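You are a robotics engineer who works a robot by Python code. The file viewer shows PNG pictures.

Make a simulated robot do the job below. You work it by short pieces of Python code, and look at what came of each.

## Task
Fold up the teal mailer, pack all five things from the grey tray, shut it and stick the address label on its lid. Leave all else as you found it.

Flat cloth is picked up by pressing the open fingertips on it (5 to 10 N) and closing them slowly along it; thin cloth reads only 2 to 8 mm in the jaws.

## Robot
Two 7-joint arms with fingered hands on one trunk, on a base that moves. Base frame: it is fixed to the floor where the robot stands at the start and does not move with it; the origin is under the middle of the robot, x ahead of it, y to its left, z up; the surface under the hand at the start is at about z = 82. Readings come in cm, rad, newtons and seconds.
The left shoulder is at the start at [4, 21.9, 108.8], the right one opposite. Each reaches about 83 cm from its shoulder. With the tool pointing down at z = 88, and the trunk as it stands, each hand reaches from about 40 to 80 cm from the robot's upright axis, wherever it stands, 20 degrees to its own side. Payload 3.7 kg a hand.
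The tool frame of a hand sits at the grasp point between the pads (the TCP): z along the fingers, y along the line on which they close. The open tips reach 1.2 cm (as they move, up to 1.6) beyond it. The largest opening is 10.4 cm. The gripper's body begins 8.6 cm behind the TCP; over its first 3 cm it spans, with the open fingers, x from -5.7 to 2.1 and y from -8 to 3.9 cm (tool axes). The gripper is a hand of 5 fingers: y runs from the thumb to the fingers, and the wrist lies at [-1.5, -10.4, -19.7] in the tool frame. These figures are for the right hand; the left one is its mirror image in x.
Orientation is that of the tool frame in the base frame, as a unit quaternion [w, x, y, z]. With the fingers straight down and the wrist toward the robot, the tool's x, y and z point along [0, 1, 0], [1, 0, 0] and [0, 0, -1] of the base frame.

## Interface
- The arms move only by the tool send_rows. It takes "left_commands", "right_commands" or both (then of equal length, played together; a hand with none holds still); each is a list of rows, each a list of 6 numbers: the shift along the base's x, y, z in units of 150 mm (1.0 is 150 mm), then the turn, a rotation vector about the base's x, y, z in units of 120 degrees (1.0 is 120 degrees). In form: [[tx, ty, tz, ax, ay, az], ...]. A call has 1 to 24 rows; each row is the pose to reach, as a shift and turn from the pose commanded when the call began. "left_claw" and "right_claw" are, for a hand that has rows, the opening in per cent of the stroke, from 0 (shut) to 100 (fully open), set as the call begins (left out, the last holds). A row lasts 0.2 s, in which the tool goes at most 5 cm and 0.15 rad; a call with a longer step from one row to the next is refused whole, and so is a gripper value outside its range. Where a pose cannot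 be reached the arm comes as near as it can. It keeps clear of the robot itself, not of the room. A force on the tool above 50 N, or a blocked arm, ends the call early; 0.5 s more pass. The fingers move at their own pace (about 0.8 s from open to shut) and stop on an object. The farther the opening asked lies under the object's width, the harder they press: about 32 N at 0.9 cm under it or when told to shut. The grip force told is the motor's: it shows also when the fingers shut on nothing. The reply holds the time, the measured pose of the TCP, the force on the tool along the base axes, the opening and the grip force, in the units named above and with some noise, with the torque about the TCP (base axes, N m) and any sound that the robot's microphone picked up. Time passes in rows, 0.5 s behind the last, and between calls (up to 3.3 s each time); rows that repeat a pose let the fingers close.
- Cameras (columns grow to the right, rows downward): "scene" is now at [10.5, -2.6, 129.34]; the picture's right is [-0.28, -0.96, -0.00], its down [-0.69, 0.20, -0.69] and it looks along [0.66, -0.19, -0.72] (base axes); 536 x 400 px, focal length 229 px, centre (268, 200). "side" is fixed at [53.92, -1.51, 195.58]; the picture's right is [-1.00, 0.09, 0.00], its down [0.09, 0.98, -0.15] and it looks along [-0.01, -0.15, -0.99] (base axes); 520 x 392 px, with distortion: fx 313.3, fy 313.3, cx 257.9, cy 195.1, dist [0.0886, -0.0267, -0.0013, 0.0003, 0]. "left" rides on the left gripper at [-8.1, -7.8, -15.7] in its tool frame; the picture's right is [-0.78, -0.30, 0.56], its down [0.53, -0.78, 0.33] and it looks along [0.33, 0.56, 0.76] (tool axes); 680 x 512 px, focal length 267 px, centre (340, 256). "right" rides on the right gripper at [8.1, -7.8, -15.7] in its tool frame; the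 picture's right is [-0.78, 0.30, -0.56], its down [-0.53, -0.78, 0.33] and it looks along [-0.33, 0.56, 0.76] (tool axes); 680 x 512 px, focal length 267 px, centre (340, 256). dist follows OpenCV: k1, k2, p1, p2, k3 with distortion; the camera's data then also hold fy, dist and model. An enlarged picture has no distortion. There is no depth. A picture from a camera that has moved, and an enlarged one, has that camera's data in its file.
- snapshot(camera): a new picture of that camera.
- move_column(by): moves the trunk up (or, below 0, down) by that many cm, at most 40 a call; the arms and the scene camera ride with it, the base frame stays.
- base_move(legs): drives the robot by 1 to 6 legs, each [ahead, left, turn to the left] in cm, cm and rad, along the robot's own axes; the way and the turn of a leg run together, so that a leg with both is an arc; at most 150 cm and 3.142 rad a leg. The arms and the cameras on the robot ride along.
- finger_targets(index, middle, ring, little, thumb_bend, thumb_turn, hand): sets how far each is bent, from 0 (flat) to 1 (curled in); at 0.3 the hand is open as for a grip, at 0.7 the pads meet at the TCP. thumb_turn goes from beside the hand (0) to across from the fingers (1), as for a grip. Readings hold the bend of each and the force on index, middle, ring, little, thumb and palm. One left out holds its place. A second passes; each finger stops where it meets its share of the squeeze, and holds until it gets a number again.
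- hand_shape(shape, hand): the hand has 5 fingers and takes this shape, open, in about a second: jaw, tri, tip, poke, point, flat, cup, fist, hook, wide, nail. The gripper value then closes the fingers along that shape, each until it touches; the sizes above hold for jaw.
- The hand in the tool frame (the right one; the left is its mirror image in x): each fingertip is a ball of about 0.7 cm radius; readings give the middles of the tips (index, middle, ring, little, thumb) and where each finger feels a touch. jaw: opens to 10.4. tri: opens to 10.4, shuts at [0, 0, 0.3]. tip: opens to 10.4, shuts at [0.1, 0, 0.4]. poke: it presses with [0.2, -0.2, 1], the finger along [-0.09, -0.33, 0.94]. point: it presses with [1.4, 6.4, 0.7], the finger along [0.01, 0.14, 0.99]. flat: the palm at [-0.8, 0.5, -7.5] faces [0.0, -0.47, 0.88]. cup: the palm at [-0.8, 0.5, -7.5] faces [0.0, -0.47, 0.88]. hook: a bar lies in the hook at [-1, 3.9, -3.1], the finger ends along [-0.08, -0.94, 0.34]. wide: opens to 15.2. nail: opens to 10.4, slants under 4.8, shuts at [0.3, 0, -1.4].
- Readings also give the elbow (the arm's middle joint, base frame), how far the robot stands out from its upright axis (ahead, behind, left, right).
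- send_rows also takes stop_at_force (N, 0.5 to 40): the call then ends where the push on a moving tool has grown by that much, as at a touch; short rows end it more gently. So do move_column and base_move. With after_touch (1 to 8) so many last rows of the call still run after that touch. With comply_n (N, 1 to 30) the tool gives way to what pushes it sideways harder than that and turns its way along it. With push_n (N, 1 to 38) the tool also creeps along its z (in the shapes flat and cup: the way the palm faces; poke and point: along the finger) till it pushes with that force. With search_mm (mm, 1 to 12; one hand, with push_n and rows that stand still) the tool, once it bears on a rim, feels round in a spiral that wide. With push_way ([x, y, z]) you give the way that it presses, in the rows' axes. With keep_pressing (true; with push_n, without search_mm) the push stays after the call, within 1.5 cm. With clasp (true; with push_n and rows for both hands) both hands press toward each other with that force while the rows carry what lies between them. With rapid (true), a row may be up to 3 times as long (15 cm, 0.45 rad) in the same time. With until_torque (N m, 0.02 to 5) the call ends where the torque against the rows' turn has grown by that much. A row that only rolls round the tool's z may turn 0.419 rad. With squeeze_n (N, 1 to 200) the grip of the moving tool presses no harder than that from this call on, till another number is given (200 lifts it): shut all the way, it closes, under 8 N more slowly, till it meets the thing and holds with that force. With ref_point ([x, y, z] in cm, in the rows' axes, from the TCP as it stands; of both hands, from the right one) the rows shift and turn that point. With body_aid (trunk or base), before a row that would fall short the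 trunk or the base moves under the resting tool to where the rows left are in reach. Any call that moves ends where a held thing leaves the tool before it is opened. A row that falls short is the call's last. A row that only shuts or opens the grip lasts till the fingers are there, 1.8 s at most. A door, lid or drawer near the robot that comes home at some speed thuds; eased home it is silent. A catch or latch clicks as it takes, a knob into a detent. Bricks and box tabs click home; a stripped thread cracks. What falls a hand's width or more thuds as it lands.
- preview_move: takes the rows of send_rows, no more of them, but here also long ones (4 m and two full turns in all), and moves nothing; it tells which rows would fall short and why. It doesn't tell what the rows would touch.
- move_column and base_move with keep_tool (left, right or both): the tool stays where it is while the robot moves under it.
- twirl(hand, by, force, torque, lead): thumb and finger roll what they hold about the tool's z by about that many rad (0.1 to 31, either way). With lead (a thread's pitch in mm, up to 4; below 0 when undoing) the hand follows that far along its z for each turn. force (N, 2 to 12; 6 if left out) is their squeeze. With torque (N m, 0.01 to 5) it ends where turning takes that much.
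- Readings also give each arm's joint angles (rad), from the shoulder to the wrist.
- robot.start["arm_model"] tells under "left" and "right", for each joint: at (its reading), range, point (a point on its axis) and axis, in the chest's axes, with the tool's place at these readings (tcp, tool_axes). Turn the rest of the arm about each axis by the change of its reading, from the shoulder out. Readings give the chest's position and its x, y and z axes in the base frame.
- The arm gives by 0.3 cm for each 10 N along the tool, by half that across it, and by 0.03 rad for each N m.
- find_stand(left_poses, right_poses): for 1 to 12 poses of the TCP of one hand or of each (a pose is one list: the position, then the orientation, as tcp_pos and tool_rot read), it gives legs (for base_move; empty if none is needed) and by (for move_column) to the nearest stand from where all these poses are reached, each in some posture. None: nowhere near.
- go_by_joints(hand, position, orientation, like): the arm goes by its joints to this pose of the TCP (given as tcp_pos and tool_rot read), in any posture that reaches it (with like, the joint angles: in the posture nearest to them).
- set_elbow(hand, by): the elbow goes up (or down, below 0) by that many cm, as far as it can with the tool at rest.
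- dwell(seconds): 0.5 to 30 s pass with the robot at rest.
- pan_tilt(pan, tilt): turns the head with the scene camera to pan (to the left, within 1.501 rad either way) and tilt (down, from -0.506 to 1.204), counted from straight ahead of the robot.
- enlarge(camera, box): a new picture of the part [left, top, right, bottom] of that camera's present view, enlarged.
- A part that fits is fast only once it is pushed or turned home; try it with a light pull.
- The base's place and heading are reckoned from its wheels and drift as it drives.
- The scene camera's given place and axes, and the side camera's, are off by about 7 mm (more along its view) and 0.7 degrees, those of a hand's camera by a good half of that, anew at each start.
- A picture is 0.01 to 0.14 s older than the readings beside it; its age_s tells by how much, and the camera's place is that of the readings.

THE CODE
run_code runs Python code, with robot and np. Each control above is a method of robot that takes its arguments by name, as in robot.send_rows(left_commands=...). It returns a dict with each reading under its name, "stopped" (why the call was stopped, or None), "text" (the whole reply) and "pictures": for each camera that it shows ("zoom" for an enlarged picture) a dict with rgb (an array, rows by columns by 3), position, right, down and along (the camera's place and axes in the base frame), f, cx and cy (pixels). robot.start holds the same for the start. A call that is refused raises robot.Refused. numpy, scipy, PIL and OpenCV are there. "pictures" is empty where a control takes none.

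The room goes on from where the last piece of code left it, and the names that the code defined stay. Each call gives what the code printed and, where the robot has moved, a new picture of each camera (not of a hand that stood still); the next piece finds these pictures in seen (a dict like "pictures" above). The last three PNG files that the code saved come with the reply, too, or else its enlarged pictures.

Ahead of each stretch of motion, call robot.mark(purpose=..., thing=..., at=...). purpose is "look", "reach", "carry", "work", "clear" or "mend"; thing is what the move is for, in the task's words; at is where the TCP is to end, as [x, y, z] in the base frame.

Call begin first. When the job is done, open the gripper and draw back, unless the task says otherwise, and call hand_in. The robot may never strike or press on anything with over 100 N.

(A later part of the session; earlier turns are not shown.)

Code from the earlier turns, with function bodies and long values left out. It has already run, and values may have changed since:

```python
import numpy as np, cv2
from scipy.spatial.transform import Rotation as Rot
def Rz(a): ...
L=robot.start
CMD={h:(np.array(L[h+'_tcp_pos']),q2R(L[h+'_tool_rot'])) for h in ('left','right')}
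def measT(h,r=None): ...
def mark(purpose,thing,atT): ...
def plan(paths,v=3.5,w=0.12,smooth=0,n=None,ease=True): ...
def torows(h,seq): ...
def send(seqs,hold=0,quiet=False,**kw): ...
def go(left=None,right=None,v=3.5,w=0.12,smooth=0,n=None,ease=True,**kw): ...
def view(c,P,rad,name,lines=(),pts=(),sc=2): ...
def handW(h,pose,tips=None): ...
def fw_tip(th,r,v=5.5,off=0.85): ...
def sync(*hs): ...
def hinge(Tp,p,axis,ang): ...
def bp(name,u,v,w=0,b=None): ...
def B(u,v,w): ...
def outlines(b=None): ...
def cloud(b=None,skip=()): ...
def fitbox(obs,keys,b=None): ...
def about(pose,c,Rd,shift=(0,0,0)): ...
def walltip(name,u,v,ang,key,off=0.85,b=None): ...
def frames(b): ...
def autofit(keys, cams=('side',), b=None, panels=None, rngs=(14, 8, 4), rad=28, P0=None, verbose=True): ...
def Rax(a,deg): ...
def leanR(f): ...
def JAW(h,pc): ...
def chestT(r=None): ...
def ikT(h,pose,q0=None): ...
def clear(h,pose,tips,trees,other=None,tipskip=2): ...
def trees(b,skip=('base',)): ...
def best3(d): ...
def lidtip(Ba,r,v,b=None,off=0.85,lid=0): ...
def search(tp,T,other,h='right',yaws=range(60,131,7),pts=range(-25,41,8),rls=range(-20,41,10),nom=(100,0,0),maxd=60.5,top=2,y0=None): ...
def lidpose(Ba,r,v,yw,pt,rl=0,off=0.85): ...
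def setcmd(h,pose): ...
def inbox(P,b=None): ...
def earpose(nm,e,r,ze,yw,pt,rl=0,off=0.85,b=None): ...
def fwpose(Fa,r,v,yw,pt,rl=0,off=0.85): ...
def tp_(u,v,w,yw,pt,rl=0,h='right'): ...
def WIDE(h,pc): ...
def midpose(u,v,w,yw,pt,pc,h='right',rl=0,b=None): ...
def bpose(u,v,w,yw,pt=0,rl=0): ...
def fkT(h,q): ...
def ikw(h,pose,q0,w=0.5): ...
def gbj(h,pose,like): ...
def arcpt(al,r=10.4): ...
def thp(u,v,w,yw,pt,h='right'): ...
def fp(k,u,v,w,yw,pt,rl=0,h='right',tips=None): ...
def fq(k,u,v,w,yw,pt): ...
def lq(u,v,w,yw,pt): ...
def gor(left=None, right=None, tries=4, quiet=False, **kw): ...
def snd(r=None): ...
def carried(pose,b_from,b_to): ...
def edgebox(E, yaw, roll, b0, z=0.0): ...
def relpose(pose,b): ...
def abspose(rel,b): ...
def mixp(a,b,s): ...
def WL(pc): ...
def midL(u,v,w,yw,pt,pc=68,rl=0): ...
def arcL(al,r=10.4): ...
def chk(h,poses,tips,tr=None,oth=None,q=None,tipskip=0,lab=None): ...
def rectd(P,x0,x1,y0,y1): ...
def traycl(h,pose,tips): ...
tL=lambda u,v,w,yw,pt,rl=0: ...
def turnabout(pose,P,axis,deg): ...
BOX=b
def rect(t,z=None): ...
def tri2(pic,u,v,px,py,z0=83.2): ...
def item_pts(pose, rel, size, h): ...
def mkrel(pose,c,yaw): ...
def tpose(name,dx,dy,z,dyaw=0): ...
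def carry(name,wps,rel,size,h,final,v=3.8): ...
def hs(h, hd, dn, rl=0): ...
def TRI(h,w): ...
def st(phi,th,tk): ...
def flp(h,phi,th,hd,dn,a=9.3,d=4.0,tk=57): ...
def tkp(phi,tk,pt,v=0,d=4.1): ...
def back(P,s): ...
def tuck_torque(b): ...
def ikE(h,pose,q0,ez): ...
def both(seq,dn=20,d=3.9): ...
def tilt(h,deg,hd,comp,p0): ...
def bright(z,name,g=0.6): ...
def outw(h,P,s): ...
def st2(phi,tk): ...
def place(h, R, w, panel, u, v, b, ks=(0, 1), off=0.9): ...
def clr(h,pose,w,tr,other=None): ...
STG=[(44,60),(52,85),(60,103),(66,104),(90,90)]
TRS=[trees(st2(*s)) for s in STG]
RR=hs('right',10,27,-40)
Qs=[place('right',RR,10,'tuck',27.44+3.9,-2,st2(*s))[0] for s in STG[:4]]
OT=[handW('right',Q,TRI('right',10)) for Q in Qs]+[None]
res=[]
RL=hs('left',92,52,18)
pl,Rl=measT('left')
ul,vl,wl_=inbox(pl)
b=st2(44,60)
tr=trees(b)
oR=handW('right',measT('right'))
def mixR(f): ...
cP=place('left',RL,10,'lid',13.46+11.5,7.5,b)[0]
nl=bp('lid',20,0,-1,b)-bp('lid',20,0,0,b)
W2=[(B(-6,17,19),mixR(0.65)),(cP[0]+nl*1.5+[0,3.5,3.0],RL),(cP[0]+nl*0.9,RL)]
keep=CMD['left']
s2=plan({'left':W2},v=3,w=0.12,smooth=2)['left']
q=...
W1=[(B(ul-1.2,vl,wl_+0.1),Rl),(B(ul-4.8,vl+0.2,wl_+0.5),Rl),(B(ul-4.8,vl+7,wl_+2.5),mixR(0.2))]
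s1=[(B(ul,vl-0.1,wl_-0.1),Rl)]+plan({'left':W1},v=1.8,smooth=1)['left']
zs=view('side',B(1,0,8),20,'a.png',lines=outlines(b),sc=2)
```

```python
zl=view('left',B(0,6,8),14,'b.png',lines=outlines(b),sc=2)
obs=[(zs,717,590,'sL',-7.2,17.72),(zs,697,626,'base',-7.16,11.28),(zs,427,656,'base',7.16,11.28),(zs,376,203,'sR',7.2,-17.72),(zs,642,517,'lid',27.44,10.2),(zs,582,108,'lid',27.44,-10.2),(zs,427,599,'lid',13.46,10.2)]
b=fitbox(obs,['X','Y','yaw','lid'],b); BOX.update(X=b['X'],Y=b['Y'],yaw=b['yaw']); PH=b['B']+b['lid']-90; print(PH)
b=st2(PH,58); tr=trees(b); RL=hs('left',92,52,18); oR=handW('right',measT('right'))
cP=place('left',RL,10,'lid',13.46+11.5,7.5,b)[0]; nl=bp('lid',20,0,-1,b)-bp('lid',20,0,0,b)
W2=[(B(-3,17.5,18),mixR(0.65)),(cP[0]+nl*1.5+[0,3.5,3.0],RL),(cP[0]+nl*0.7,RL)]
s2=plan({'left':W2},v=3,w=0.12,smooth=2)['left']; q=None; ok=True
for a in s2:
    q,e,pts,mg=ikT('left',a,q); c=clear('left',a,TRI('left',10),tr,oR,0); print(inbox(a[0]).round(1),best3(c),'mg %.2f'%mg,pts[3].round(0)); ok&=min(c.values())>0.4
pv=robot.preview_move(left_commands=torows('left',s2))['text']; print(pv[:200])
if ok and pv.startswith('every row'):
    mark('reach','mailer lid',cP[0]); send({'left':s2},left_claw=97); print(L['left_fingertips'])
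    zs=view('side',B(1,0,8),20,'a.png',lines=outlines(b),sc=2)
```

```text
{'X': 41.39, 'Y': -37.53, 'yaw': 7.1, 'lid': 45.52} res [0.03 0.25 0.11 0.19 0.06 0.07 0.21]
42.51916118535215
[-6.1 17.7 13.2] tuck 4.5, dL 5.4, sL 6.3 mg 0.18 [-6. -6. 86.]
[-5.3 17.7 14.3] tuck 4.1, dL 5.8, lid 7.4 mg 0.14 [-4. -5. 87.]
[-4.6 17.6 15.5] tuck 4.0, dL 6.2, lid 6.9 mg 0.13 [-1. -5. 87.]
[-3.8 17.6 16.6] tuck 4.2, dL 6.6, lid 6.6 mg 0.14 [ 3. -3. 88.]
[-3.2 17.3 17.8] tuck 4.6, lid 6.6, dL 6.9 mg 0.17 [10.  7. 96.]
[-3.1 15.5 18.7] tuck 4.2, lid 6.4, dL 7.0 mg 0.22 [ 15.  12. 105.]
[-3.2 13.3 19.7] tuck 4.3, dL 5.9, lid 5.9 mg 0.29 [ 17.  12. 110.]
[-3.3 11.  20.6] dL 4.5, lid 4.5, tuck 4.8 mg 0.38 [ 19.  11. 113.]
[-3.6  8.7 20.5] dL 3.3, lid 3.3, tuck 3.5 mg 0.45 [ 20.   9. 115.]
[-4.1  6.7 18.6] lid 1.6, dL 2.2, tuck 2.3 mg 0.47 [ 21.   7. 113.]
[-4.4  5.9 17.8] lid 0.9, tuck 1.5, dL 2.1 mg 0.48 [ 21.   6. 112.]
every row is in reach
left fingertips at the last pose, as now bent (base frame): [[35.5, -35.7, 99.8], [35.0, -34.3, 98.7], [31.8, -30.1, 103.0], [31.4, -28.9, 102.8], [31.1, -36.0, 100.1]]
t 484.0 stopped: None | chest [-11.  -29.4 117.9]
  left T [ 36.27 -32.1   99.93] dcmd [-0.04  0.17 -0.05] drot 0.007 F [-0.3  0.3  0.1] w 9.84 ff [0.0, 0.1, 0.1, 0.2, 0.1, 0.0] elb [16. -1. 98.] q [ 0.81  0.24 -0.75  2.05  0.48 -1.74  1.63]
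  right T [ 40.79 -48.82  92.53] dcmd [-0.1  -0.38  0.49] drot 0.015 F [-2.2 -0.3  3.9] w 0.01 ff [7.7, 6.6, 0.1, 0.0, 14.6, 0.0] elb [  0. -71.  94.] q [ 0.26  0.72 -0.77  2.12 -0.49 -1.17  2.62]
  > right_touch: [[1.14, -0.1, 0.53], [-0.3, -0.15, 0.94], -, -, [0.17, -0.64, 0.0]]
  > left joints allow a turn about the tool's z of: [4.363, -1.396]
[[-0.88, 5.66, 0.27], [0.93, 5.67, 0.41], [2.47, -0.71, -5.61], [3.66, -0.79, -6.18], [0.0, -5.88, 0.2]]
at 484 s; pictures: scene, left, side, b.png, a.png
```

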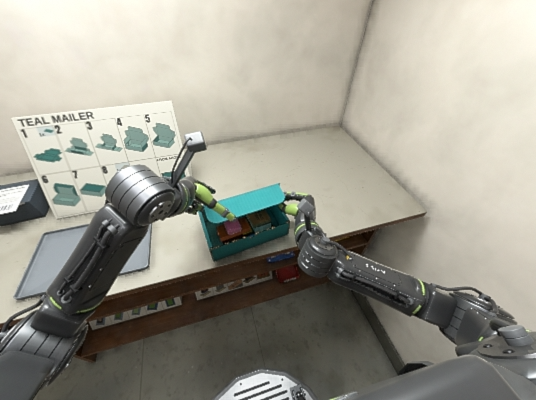

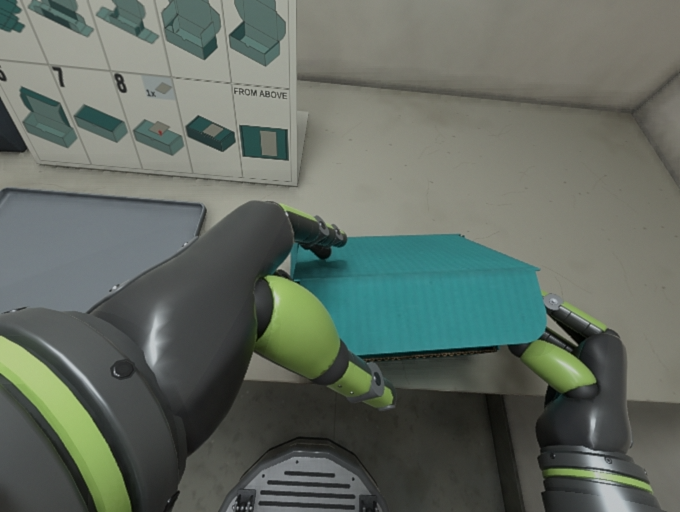

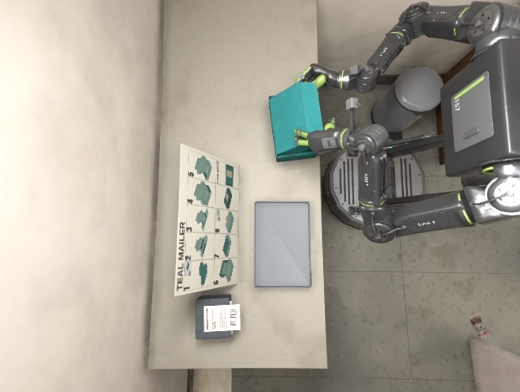

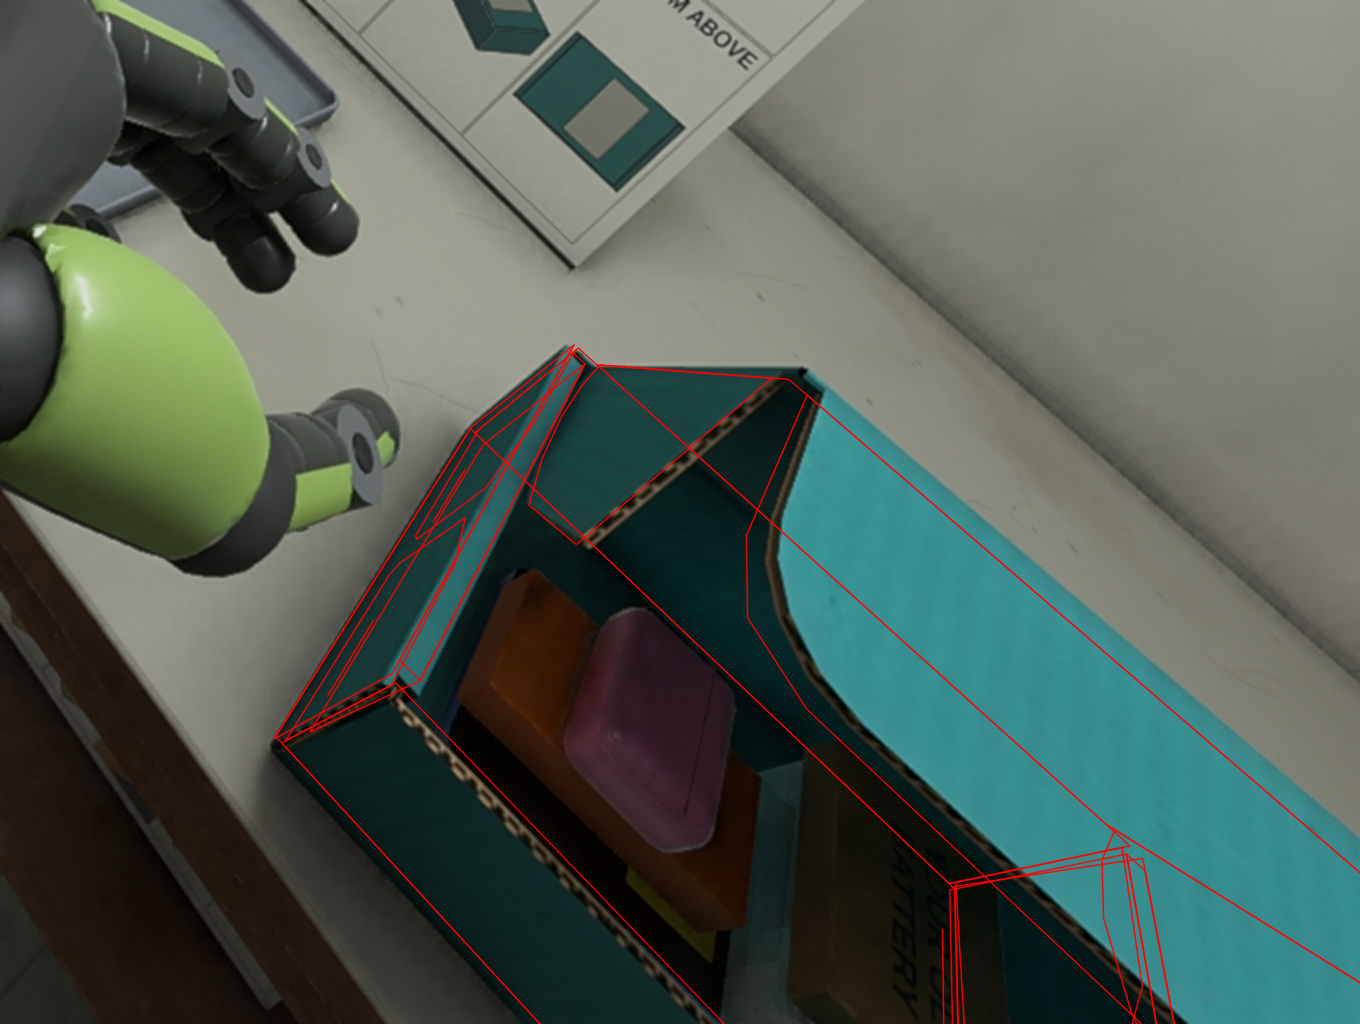

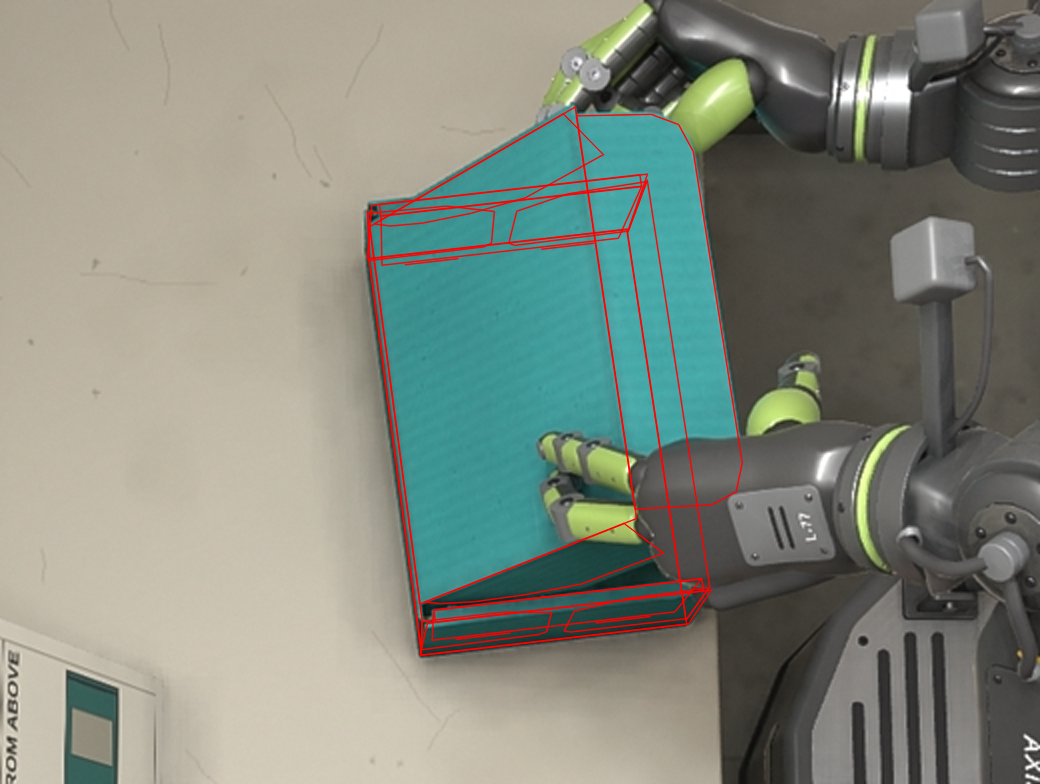

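```python
RR=hs('right',10,27,-40)
pr,Rr=measT('right'); ur,vr,wr_=inbox(pr); print(inbox(pr).round(1))
cL=place('left',RL,9.8,'lid',13.46+11.5,7.5,st2(PH+0.5,58))[0]; oL=handW('left',cL)
def mixQ(f): return mixp((pr,Rr),(pr,RR),f)[1]
cQ,kq,_=place('right',RR,9.8,'tuck',27.44+3.9,-3.5,b); nt=bp('tuck',30,0,-1,b)-bp('tuck',30,0,0,b)
W1=[(B(ur-1.2,vr,wr_+0.1),Rr),(B(ur-4.8,vr-0.2,wr_+0.4),Rr),(B(ur-7.5,vr-2.5,wr_+1.8),mixQ(0.2))]
s1=[(B(ur,vr+0.1,wr_-0.1),Rr)]+plan({'right':W1},v=1.8,smooth=1)['right']
W2=[(cQ[0]+nt*3.5+Rz(BOX['yaw'])@[-2.5,-6,0],mixQ(0.75)),(cQ[0]+nt*2.5,RR),(cQ[0]+nt*0.8,RR)]
keep=CMD['right']; setcmd('right',s1[-1]); s2=plan({'right':W2},v=2.6,w=0.12,smooth=2)['right']; CMD['right']=keep
q=None
for i,a in enumerate(s1+s2):
    q,e,pts,mg=ikT('right',a,q); print(inbox(a[0]).round(1),best3(clear('right',a,TRI('right',3 if i<len(s1) else 9.8),tr,oL,0)),'mg %.2f'%mg,pts[3].round(0),pts[5].round(0))
print(len(s1),len(s2),kq,robot.preview_move(right_commands=torows('right',s1+s2))['text'][:400])
for s in [(PH,58),(50,80),(57,100),(65,104),(74,103)]:
    bb=st2(*s); P=place('left',RL,9.8,'lid',13.46+11.5,7.5,bb)[0]; Q,k,_=place('right',RR,9.8,'tuck',27.44+(3.9 if s[0]<60 else 3.6 if s[0]<70 else 1.8),-3.5,bb)
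    print(s,k,best3(clr('right',Q,9.8,trees(bb),handW('left',P))),inbox(Q[0]+RR@TRI('right',9.8)[k]).round(1),'tip',inbox(bp('tuck',33.03,0,0,bb)).round(1))
```

```text
[ -2.  -11.1  10.3]
[ -2.  -11.   10.1] dR 0.8, sR 1.6, tR 1.8 mg 0.40 [ -7. -57.  87.] [ 19. -49.  98.]
[ -2.7 -11.   10.1] dR 0.8, sR 2.0, tR 2.1 mg 0.37 [ -8. -57.  87.] [ 18. -49.  98.]
[ -4.5 -11.2  10.4] dR 1.1, sR 2.8, tR 2.9 mg 0.32 [-10. -57.  87.] [ 17. -49.  98.]
[ -6.2 -11.3  10.6] dR 2.2, sR 3.1, tR 3.1 mg 0.26 [-11. -57.  87.] [ 15. -50.  98.]
[ -7.7 -12.1  11.1] dR 3.4, tR 4.0, iR 4.0 mg 0.22 [-13. -58.  87.] [ 13. -50.  98.]
[ -8.9 -13.2  11.7] tuck 4.5, dR 4.7, sR 4.7 mg 0.17 [-14. -58.  88.] [ 12. -51.  99.]
[ -9.5 -13.6  12. ] tuck 4.8, sR 5.2, dR 5.3 mg 0.16 [-15. -59.  88.] [ 12. -52.  99.]
[ -9.7 -12.6  12.7] tuck 5.0, F 6.2, tR 7.1 mg 0.13 [-15. -59.  88.] [ 11. -51.  99.]
[-10.2 -10.7  13.9] tuck 4.9, dR 6.5, lid 6.8 mg 0.10 [-14. -59.  88.] [ 11. -49. 100.]
[-10.7  -8.9  15.1] tuck 3.7, lid 5.9, dR 6.2 mg 0.06 [-13. -59.  88.] [ 10. -47. 101.]
[-11.1  -7.   16.4] tuck 3.2, lid 6.1, dR 6.6 mg 0.04 [-12. -60.  88.] [  9. -45. 102.]
[-11.3  -5.   17.4] tuck 3.2, other 5.1, lid 6.6 mg 0.03 [-11. -59.  87.] [  9. -43. 102.]
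[-10.7  -2.9  17.4] tuck 3.1, other 3.7, lid 6.1 mg 0.08 [-10. -58.  87.] [  9. -41. 102.]
[-9.8 -0.8 17. ] other 2.9, tuck 2.9, lid 5.2 mg 0.14 [ -8. -57.  87.] [ 10. -39. 101.]
[-8.8  1.  16.1] tuck 2.0, other 3.3, lid 4.0 mg 0.22 [ -7. -57.  87.] [ 10. -37. 100.]
[-8.6  1.  15.1] tuck 1.0, lid 3.5, other 4.0 mg 0.25 [ -7. -57.  87.] [ 10. -37.  99.]
7 9 1 every row is in reach
right fingertips at the last pose, as now bent (base frame): [[29.8, -39.8, 98.0], [29.4, -41.0, 96.9], [22.7, -43.1, 98.4], [21.9, -43.9, 97.8], [28.9, -39.4, 96.7]]
(42.51916118535215, 58) 1 tuck 1.7, other 4.2, F 5.0 [-6.  -3.5 16.8] tip [-7.5 -0.  15.6]
(50, 80) 1 tuck 2.5, F 3.7, other 4.6 [-6.8 -3.5 13.5] tip [-7.5 -0.  11.7]
(57, 100) 1 tuck 2.8, F 3.3, lid 3.9 [-6.6 -3.5 10.7] tip [-6.4 -0.   8.8]
(65, 104) 0 Ftip 1.1, table 2.0, F 2.7 [-6.8 -3.5  8.8] tip [-6.2 -0.   6.7]
(74, 103) 0 Ftip 0.7, table 1.9, F 2.5 [-6.9 -3.5  8.4] tip [-6.2  0.   4.6]
at 484 s; pictures: scene, side
```

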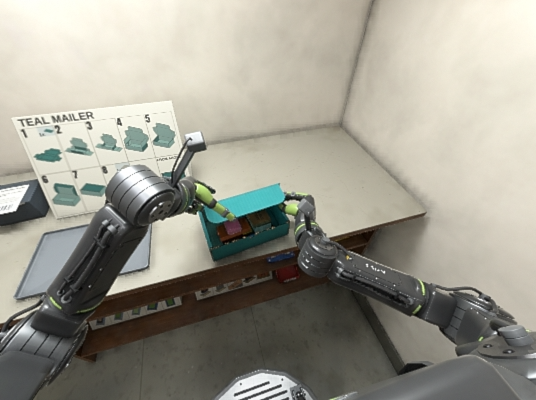

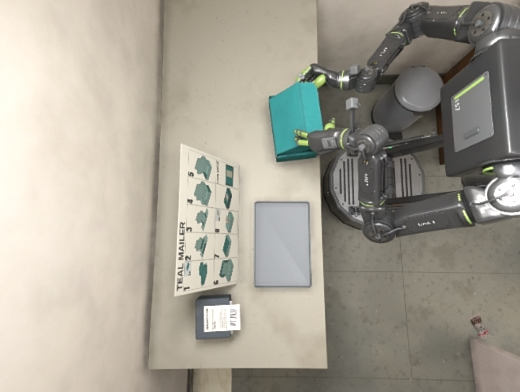

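```python
W1=[(B(ur-1.2,vr,wr_+0.1),Rr),(B(ur-4.6,vr-0.2,wr_+0.4),Rr),(B(ur-5.8,vr-3.5,wr_+1.8),mixQ(0.25))]
s1=[(B(ur,vr+0.1,wr_-0.1),Rr)]+plan({'right':W1},v=1.8,smooth=1)['right']
W2=[(B(-8.8,-13,15.5),mixQ(0.65)),(B(-9.2,-6,16.6),RR),(cQ[0]+nt*1.8+[-0.3,0,0],RR),(cQ[0]+nt*0.7,RR)]
keep=CMD['right']; setcmd('right',s1[-1]); s2=plan({'right':W2},v=2.6,w=0.12,smooth=2)['right']; CMD['right']=keep
q=None; ok=True
for i,a in enumerate(s1+s2):
    q,e,pts,mg=ikT('right',a,q); c=clear('right',a,TRI('right',3 if i<len(s1) else 9.8),tr,oL,0); print(inbox(a[0]).round(1),best3(c),'mg %.2f'%mg); ok&=min(c.values())>0.6 and mg>0.1
pv=robot.preview_move(right_commands=torows('right',s1+s2))['text']; print(pv[:100])
if ok and pv.startswith('every row'):
    mark('reach','mailer lid',cL[0]); go(left=[cL],n=2,quiet=True)
    mark('reach','mailer tuck flap',cQ[0])
    r=send({'right':s1},right_claw=28)
    if not r['stopped']: send({'right':s2},right_claw=95)
    print(L['right_fingertips'])
    zs=view('side',B(1,0,8),20,'a.png',lines=outlines(b),sc=2)
    zl=view('left',B(-3,0,12),12,'b.png',lines=outlines(b),sc=2)
```

```text
[ -2.  -11.   10.1] dR 0.8, sR 1.6, tR 1.8 mg 0.40
[ -2.7 -11.   10.1] dR 0.8, sR 2.0, tR 2.1 mg 0.38
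[ -4.3 -11.2  10.4] dR 1.0, sR 2.8, tR 2.9 mg 0.32
[ -6.  -11.4  10.6] dR 2.1, tR 3.1, sR 3.1 mg 0.27
[ -7.  -12.5  11.1] dR 2.7, tR 3.8, iR 3.8 mg 0.24
[ -7.5 -14.   11.7] dR 3.5, tuck 4.1, sR 4.3 mg 0.22
[ -7.8 -14.6  12. ] dR 4.0, tuck 4.4, sR 4.6 mg 0.21
[ -8.  -14.2  12.8] tuck 4.2, F 5.2, dR 5.3 mg 0.19
[ -8.5 -13.5  14.4] tuck 3.7, dR 6.0, F 6.2 mg 0.15
[ -8.8 -11.9  15.5] tuck 3.6, lid 6.5, dR 6.9 mg 0.12
[-9.  -9.4 16. ] tuck 3.7, lid 5.0, dR 5.6 mg 0.11
[-9.1 -6.9 16.3] tuck 2.7, lid 4.5, dR 5.2 mg 0.12
[-9.2 -4.4 16.4] tuck 2.4, lid 4.5, other 5.2 mg 0.13
[-9.1 -1.8 16.2] tuck 2.2, other 3.9, lid 4.4 mg 0.17
[-9.   0.7 15.8] tuck 1.7, other 3.6, lid 4.1 mg 0.21
[-8.6  1.  15. ] tuck 0.9, lid 3.5, other 4.0 mg 0.25
every row is in reach
right fingertips at the last pose, as now bent (base frame): [[29.8, -39.8, 97
t 486.7 stopped: None | chest [-11.  -29.5 118. ]
  left T [ 35.88 -32.16  99.52] dcmd [0.07 0.14 0.09] drot 0.007 F [ 1.5  0.1 -0.2] w 9.82 ff [0.0, 0.9, 0.0, 0.0, 0.0, 0.1] elb [16. -1. 97.] q [ 0.79  0.24 -0.76  2.07  0.46 -1.74  1.64]
  right T [ 35.34 -53.06  94.27] dcmd [-0.13 -0.05  0.03] drot 0.004 F [ 0.3  0.7 -0.2] w 3.09 ff [0.1, 0.1, 0.1, 0.0, 0.0, 0.1] elb [ -4. -76.  99.] q [ 0.12  0.96 -0.75  2.32 -0.58 -1.21  2.64]
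  > left_touch: [-, [1.21, 5.41, 0.63], -, -, -]
  > right joints allow a turn about the tool's z of: [1.745, -2.443]
t 488.9 stopped: None | chest [-10.9 -29.3 118.1]
  left T [ 35.87 -32.11  99.53] dcmd [0.05 0.19 0.1 ] drot 0.009 F [ 1.2 -0.9  1.1] w 10.17 ff [0.1, 1.3, 0.0, 0.0, 0.0, 0.0] elb [16. -1. 97.] q [ 0.79  0.24 -0.76  2.07  0.46 -1.74  1.64]
  right T [ 32.69 -37.55  97.24] dcmd [-0.04 -0.    0.04] drot 0.004 F [0.1 0.  0.4] w 9.52 ff [0.1, 0.1, 0.2, 0.0, 0.0, 0.1] elb [  2. -64.  90.] q [ 0.3   0.46 -1.13  2.27 -1.03 -1.51  1.96]
  > left_touch: [-, [1.12, 5.46, 0.7], -, -, -]
  > right joints allow a turn about the tool's z of: [1.222, -4.712]
[[0.83, 5.57, 0.32], [-0.81, 5.59, 0.39], [-2.51, -0.68, -5.54], [-3.77, -0.9, -6.19], [-0.01, -5.72, 0.19]]
at 489 s; pictures: scene, right, left, side, a.png, b.png
```

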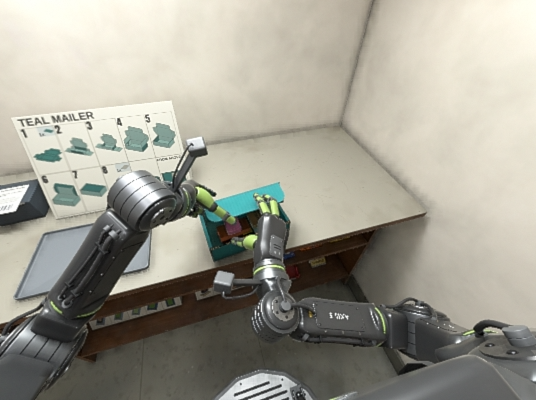

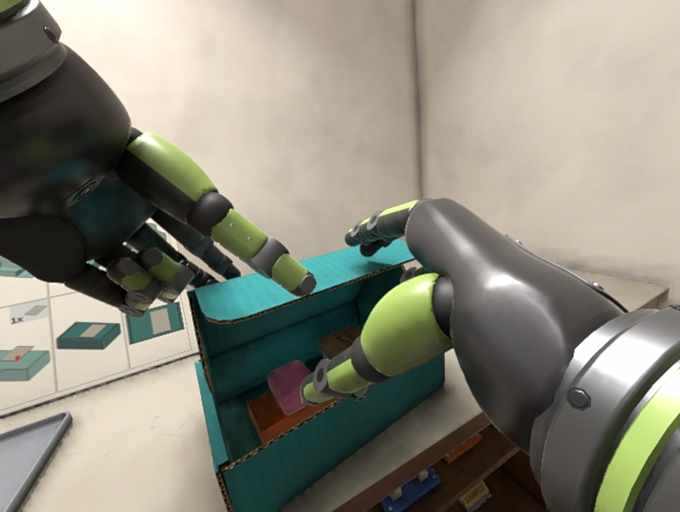

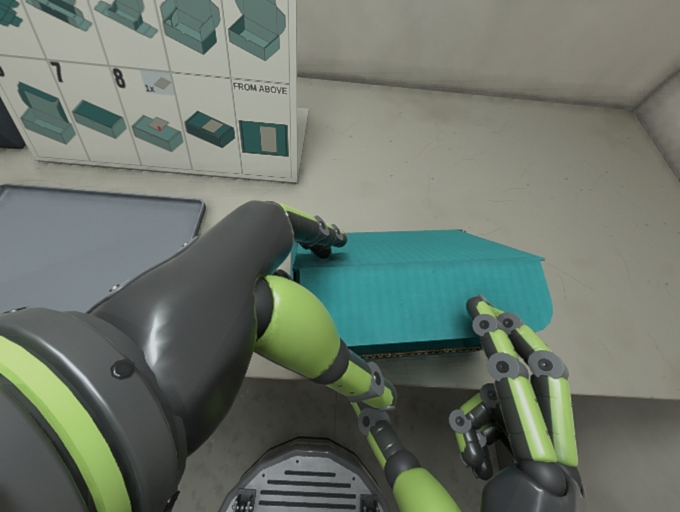

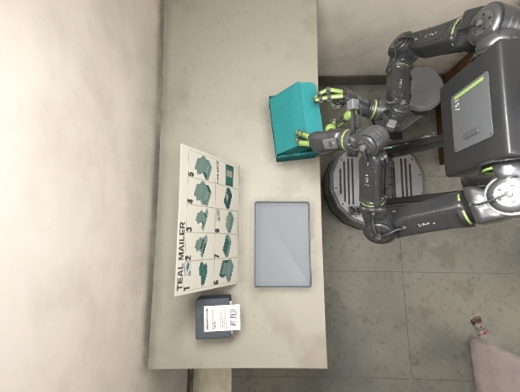

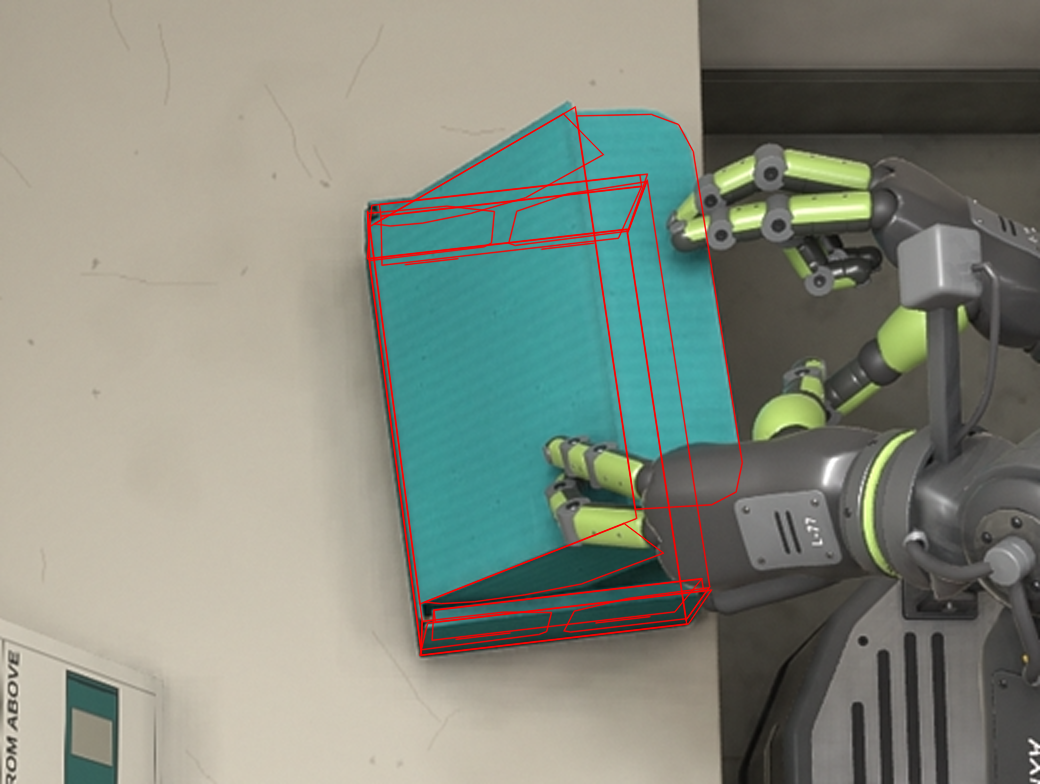

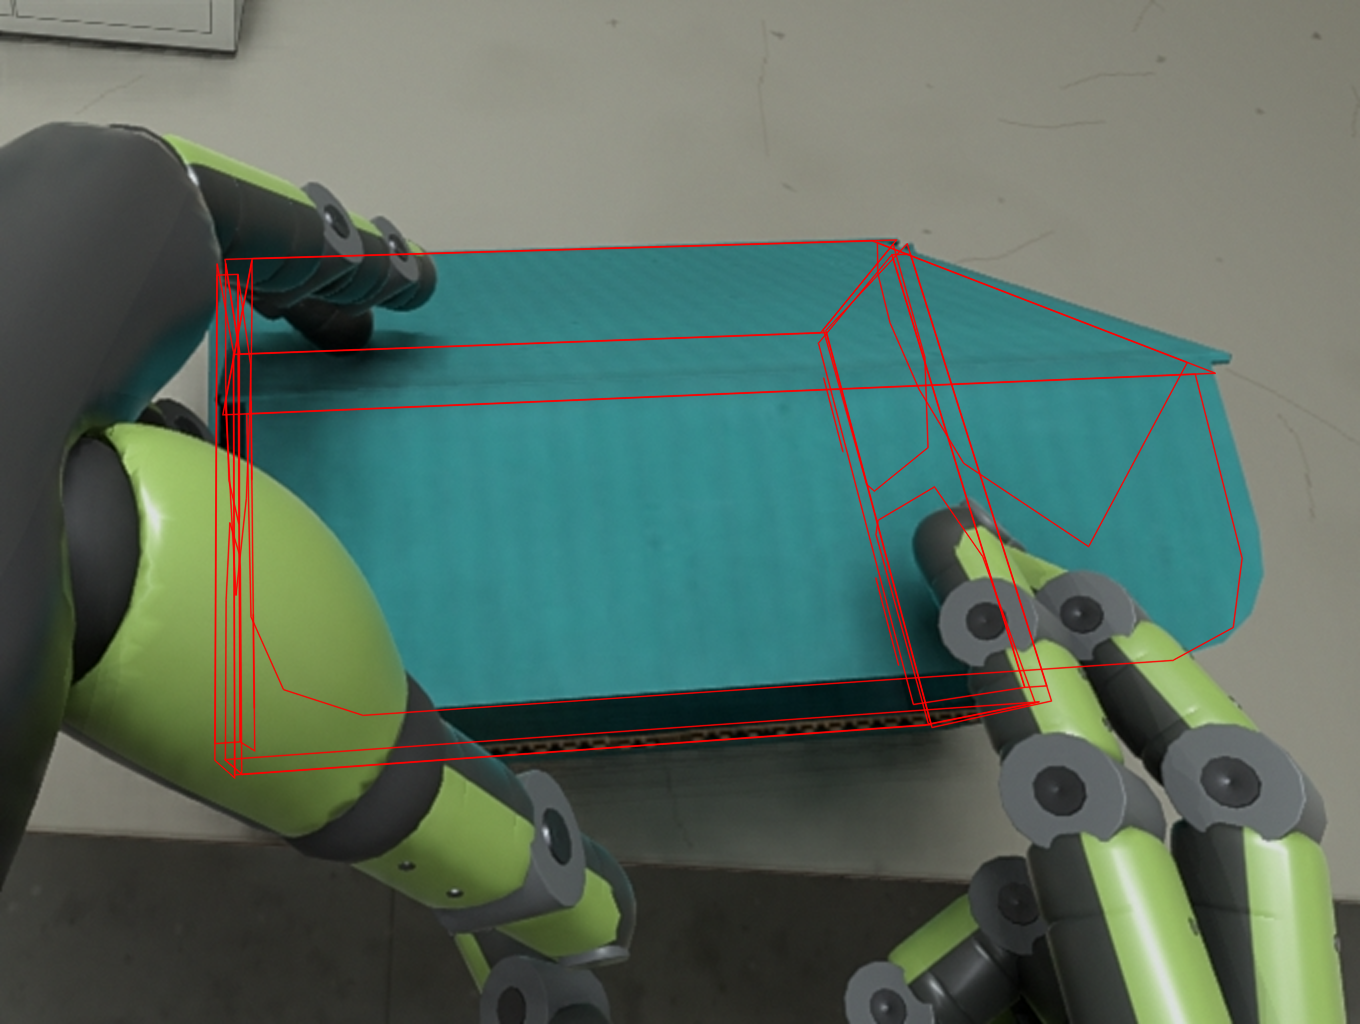

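```python
def lidP(phi,tk=100,a=11.5): return place('left',RL,9.8,'lid',13.46+a,7.5,st2(phi,tk))[0]
def tukP(phi,tk,d,dn):
    bb=st2(phi,tk); R=hs('right',8,dn,-42); P=bp('tuck',27.44+d,-3.6,0,bb); n=bp('tuck',27.44+d,-3.6,-1,bb)-P; T_=TRI('right',9.6)[:2]@R.T
    return (P+n*(0.9+max(0,(T_[1]-T_[0])@n))-T_[1],R)
PATH=[(PH+1,62,4.0,26),(47,78,4.1,23),(52,95,4.2,19),(57,105,4.2,16),(62,108,4.0,14)]
PATH2=[(66,108,3.3,14),(70,107,2.5,14),(74,105,1.6,14)]
q=q2=None
for phi,tk,d,dn in PATH+PATH2:
    bb=st2(phi,tk); P=lidP(phi); Q=tukP(phi,tk,d,dn); q,e,pts,mg=ikT('left',P,q); q2,e2,pts2,mg2=ikT('right',Q,q2)
    print(phi,tk,best3(clr('right',Q,9.6,trees(bb),handW('left',P))),np.round([inbox(Q[0]+Q[1]@t) for t in TRI('right',9.6)[[0,1,4]]],1).tolist(),'tip',inbox(bp('tuck',33.03,0,0,bb)).round(1)[[0,2]],'mg %.2f %.2f'%(mg,mg2))
sq={'left':[lidP(p_[0]) for p_ in PATH+PATH2],'right':[tukP(*p_) for p_ in PATH+PATH2]}
print(robot.preview_move(left_commands=torows('left',sq['left']),right_commands=torows('right',sq['right']))['text'][:200])
```

```text
43.51916118535215 62 tuck 1.9, F 4.3, other 4.5 [[-5.8, -2.4, 17.4], [-6.2, -3.6, 16.2], [-10.5, 4.8, 10.1]] tip [-7.5 14.9] mg 0.46 0.30
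47 78 tuck 2.3, F 3.0, other 4.7 [[-6.3, -2.4, 15.4], [-6.6, -3.6, 14.2], [-10.6, 4.8, 8.0]] tip [-7.3 12.6] mg 0.44 0.38
52 95 F 2.1, tuck 2.7, table 4.8 [[-6.3, -2.4, 13.1], [-6.6, -3.6, 11.9], [-10.1, 4.9, 5.4]] tip [-6.6 10.2] mg 0.42 0.51
57 105 F 1.6, tuck 2.8, table 3.0 [[-6.2, -2.4, 11.4], [-6.4, -3.6, 10.2], [-9.6, 4.9, 3.7]] tip [-6.   8.6] mg 0.40 0.60
62 108 F 1.5, table 1.8, Ftip 2.6 [[-6.3, -2.4, 10.3], [-6.4, -3.6, 9.1], [-9.4, 5.0, 2.5]] tip [-5.8  7.3] mg 0.39 0.50
66 108 table 1.5, F 1.5, Ftip 2.3 [[-6.4, -2.4, 10.1], [-6.5, -3.6, 8.8], [-9.5, 5.0, 2.2]] tip [-5.9  6.4] mg 0.38 0.49
70 107 table 1.4, F 1.8, Ftip 2.1 [[-6.6, -2.4, 9.9], [-6.8, -3.6, 8.6], [-9.7, 5.0, 2.0]] tip [-5.9  5.5] mg 0.37 0.49
74 105 table 1.3, Ftip 2.0, F 2.0 [[-6.9, -2.4, 9.8], [-7.0, -3.6, 8.6], [-9.9, 5.0, 2.0]] tip [-6.   4.6] mg 0.37 0.49
every row is in reach
left fingertips at the last pose, as now bent (base frame): [[34.8, -34.9, 93.6], [34.4, -33.7, 92.5], [27.7, -30.3, 97.5], [27.2, -29.0, 97.3], [23.6, -36.9, 95.3]]
right finger
at 489 s; pictures: scene, side
```

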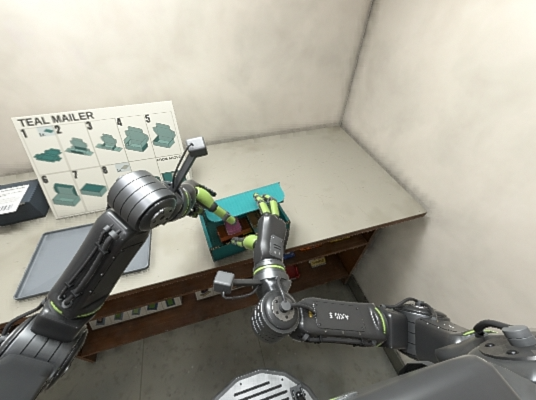

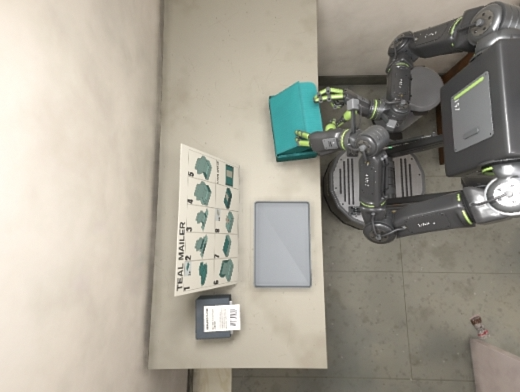

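```python
def dens(PP,k=2):
    PP=np.array(PP,float); t=np.linspace(0,len(PP)-1,(len(PP)-1)*k+1); return np.array([np.interp(t,np.arange(len(PP)),PP[:,j]) for j in range(PP.shape[1])]).T
DP=dens(PATH)
mark('work','mailer lid and tuck flap',tukP(*PATH2[-1])[0])
send({'left':[lidP(p_[0]) for p_ in DP],'right':[tukP(*p_) for p_ in DP]})
b=st2(61,105)
zs=view('side',B(0,0,7),17,'a.png',lines=outlines(b),sc=2)
zr=view('right',B(-6,5,8),8,'b.png',lines=outlines(b),sc=2)
zl=view('left',B(-5,0,8),11,'c.png',lines=outlines(b),sc=2)
```

```text
t 491.2 stopped: None | chest [-11.  -29.3 118. ]
  left T [ 33.24 -32.41  96.56] dcmd [-0.05  0.21 -0.04] drot 0.009 F [0.6 0.4 1.8] w 10.25 ff [0.1, 1.9, 0.0, 0.0, 0.0, 0.1] elb [14. -1. 95.] q [ 0.7   0.26 -0.81  2.14  0.39 -1.72  1.68]
  right T [ 32.93 -37.64  88.48] dcmd [-0.21 -0.03  0.08] drot 0.004 F [-3.4 -2.9  1.3] w 9.5 ff [0.1, 3.3, 0.0, 0.1, 0.1, 0.0] elb [ -0. -63.  90.] q [ 0.23  0.45 -1.24  1.84 -1.43 -1.44  2.51]
  > left_touch: [-, [1.21, 6.16, 1.16], -, -, -]
  > right_touch: [-, [-1.37, 5.76, 1.17], -, -, -]
  > left joints allow a turn about the tool's z of: [1.396, -1.222]
  > right joints allow a turn about the tool's z of: [2.094, -2.269]
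at 491 s; pictures: scene, right, left, side, a.png, b.png, c.png
```

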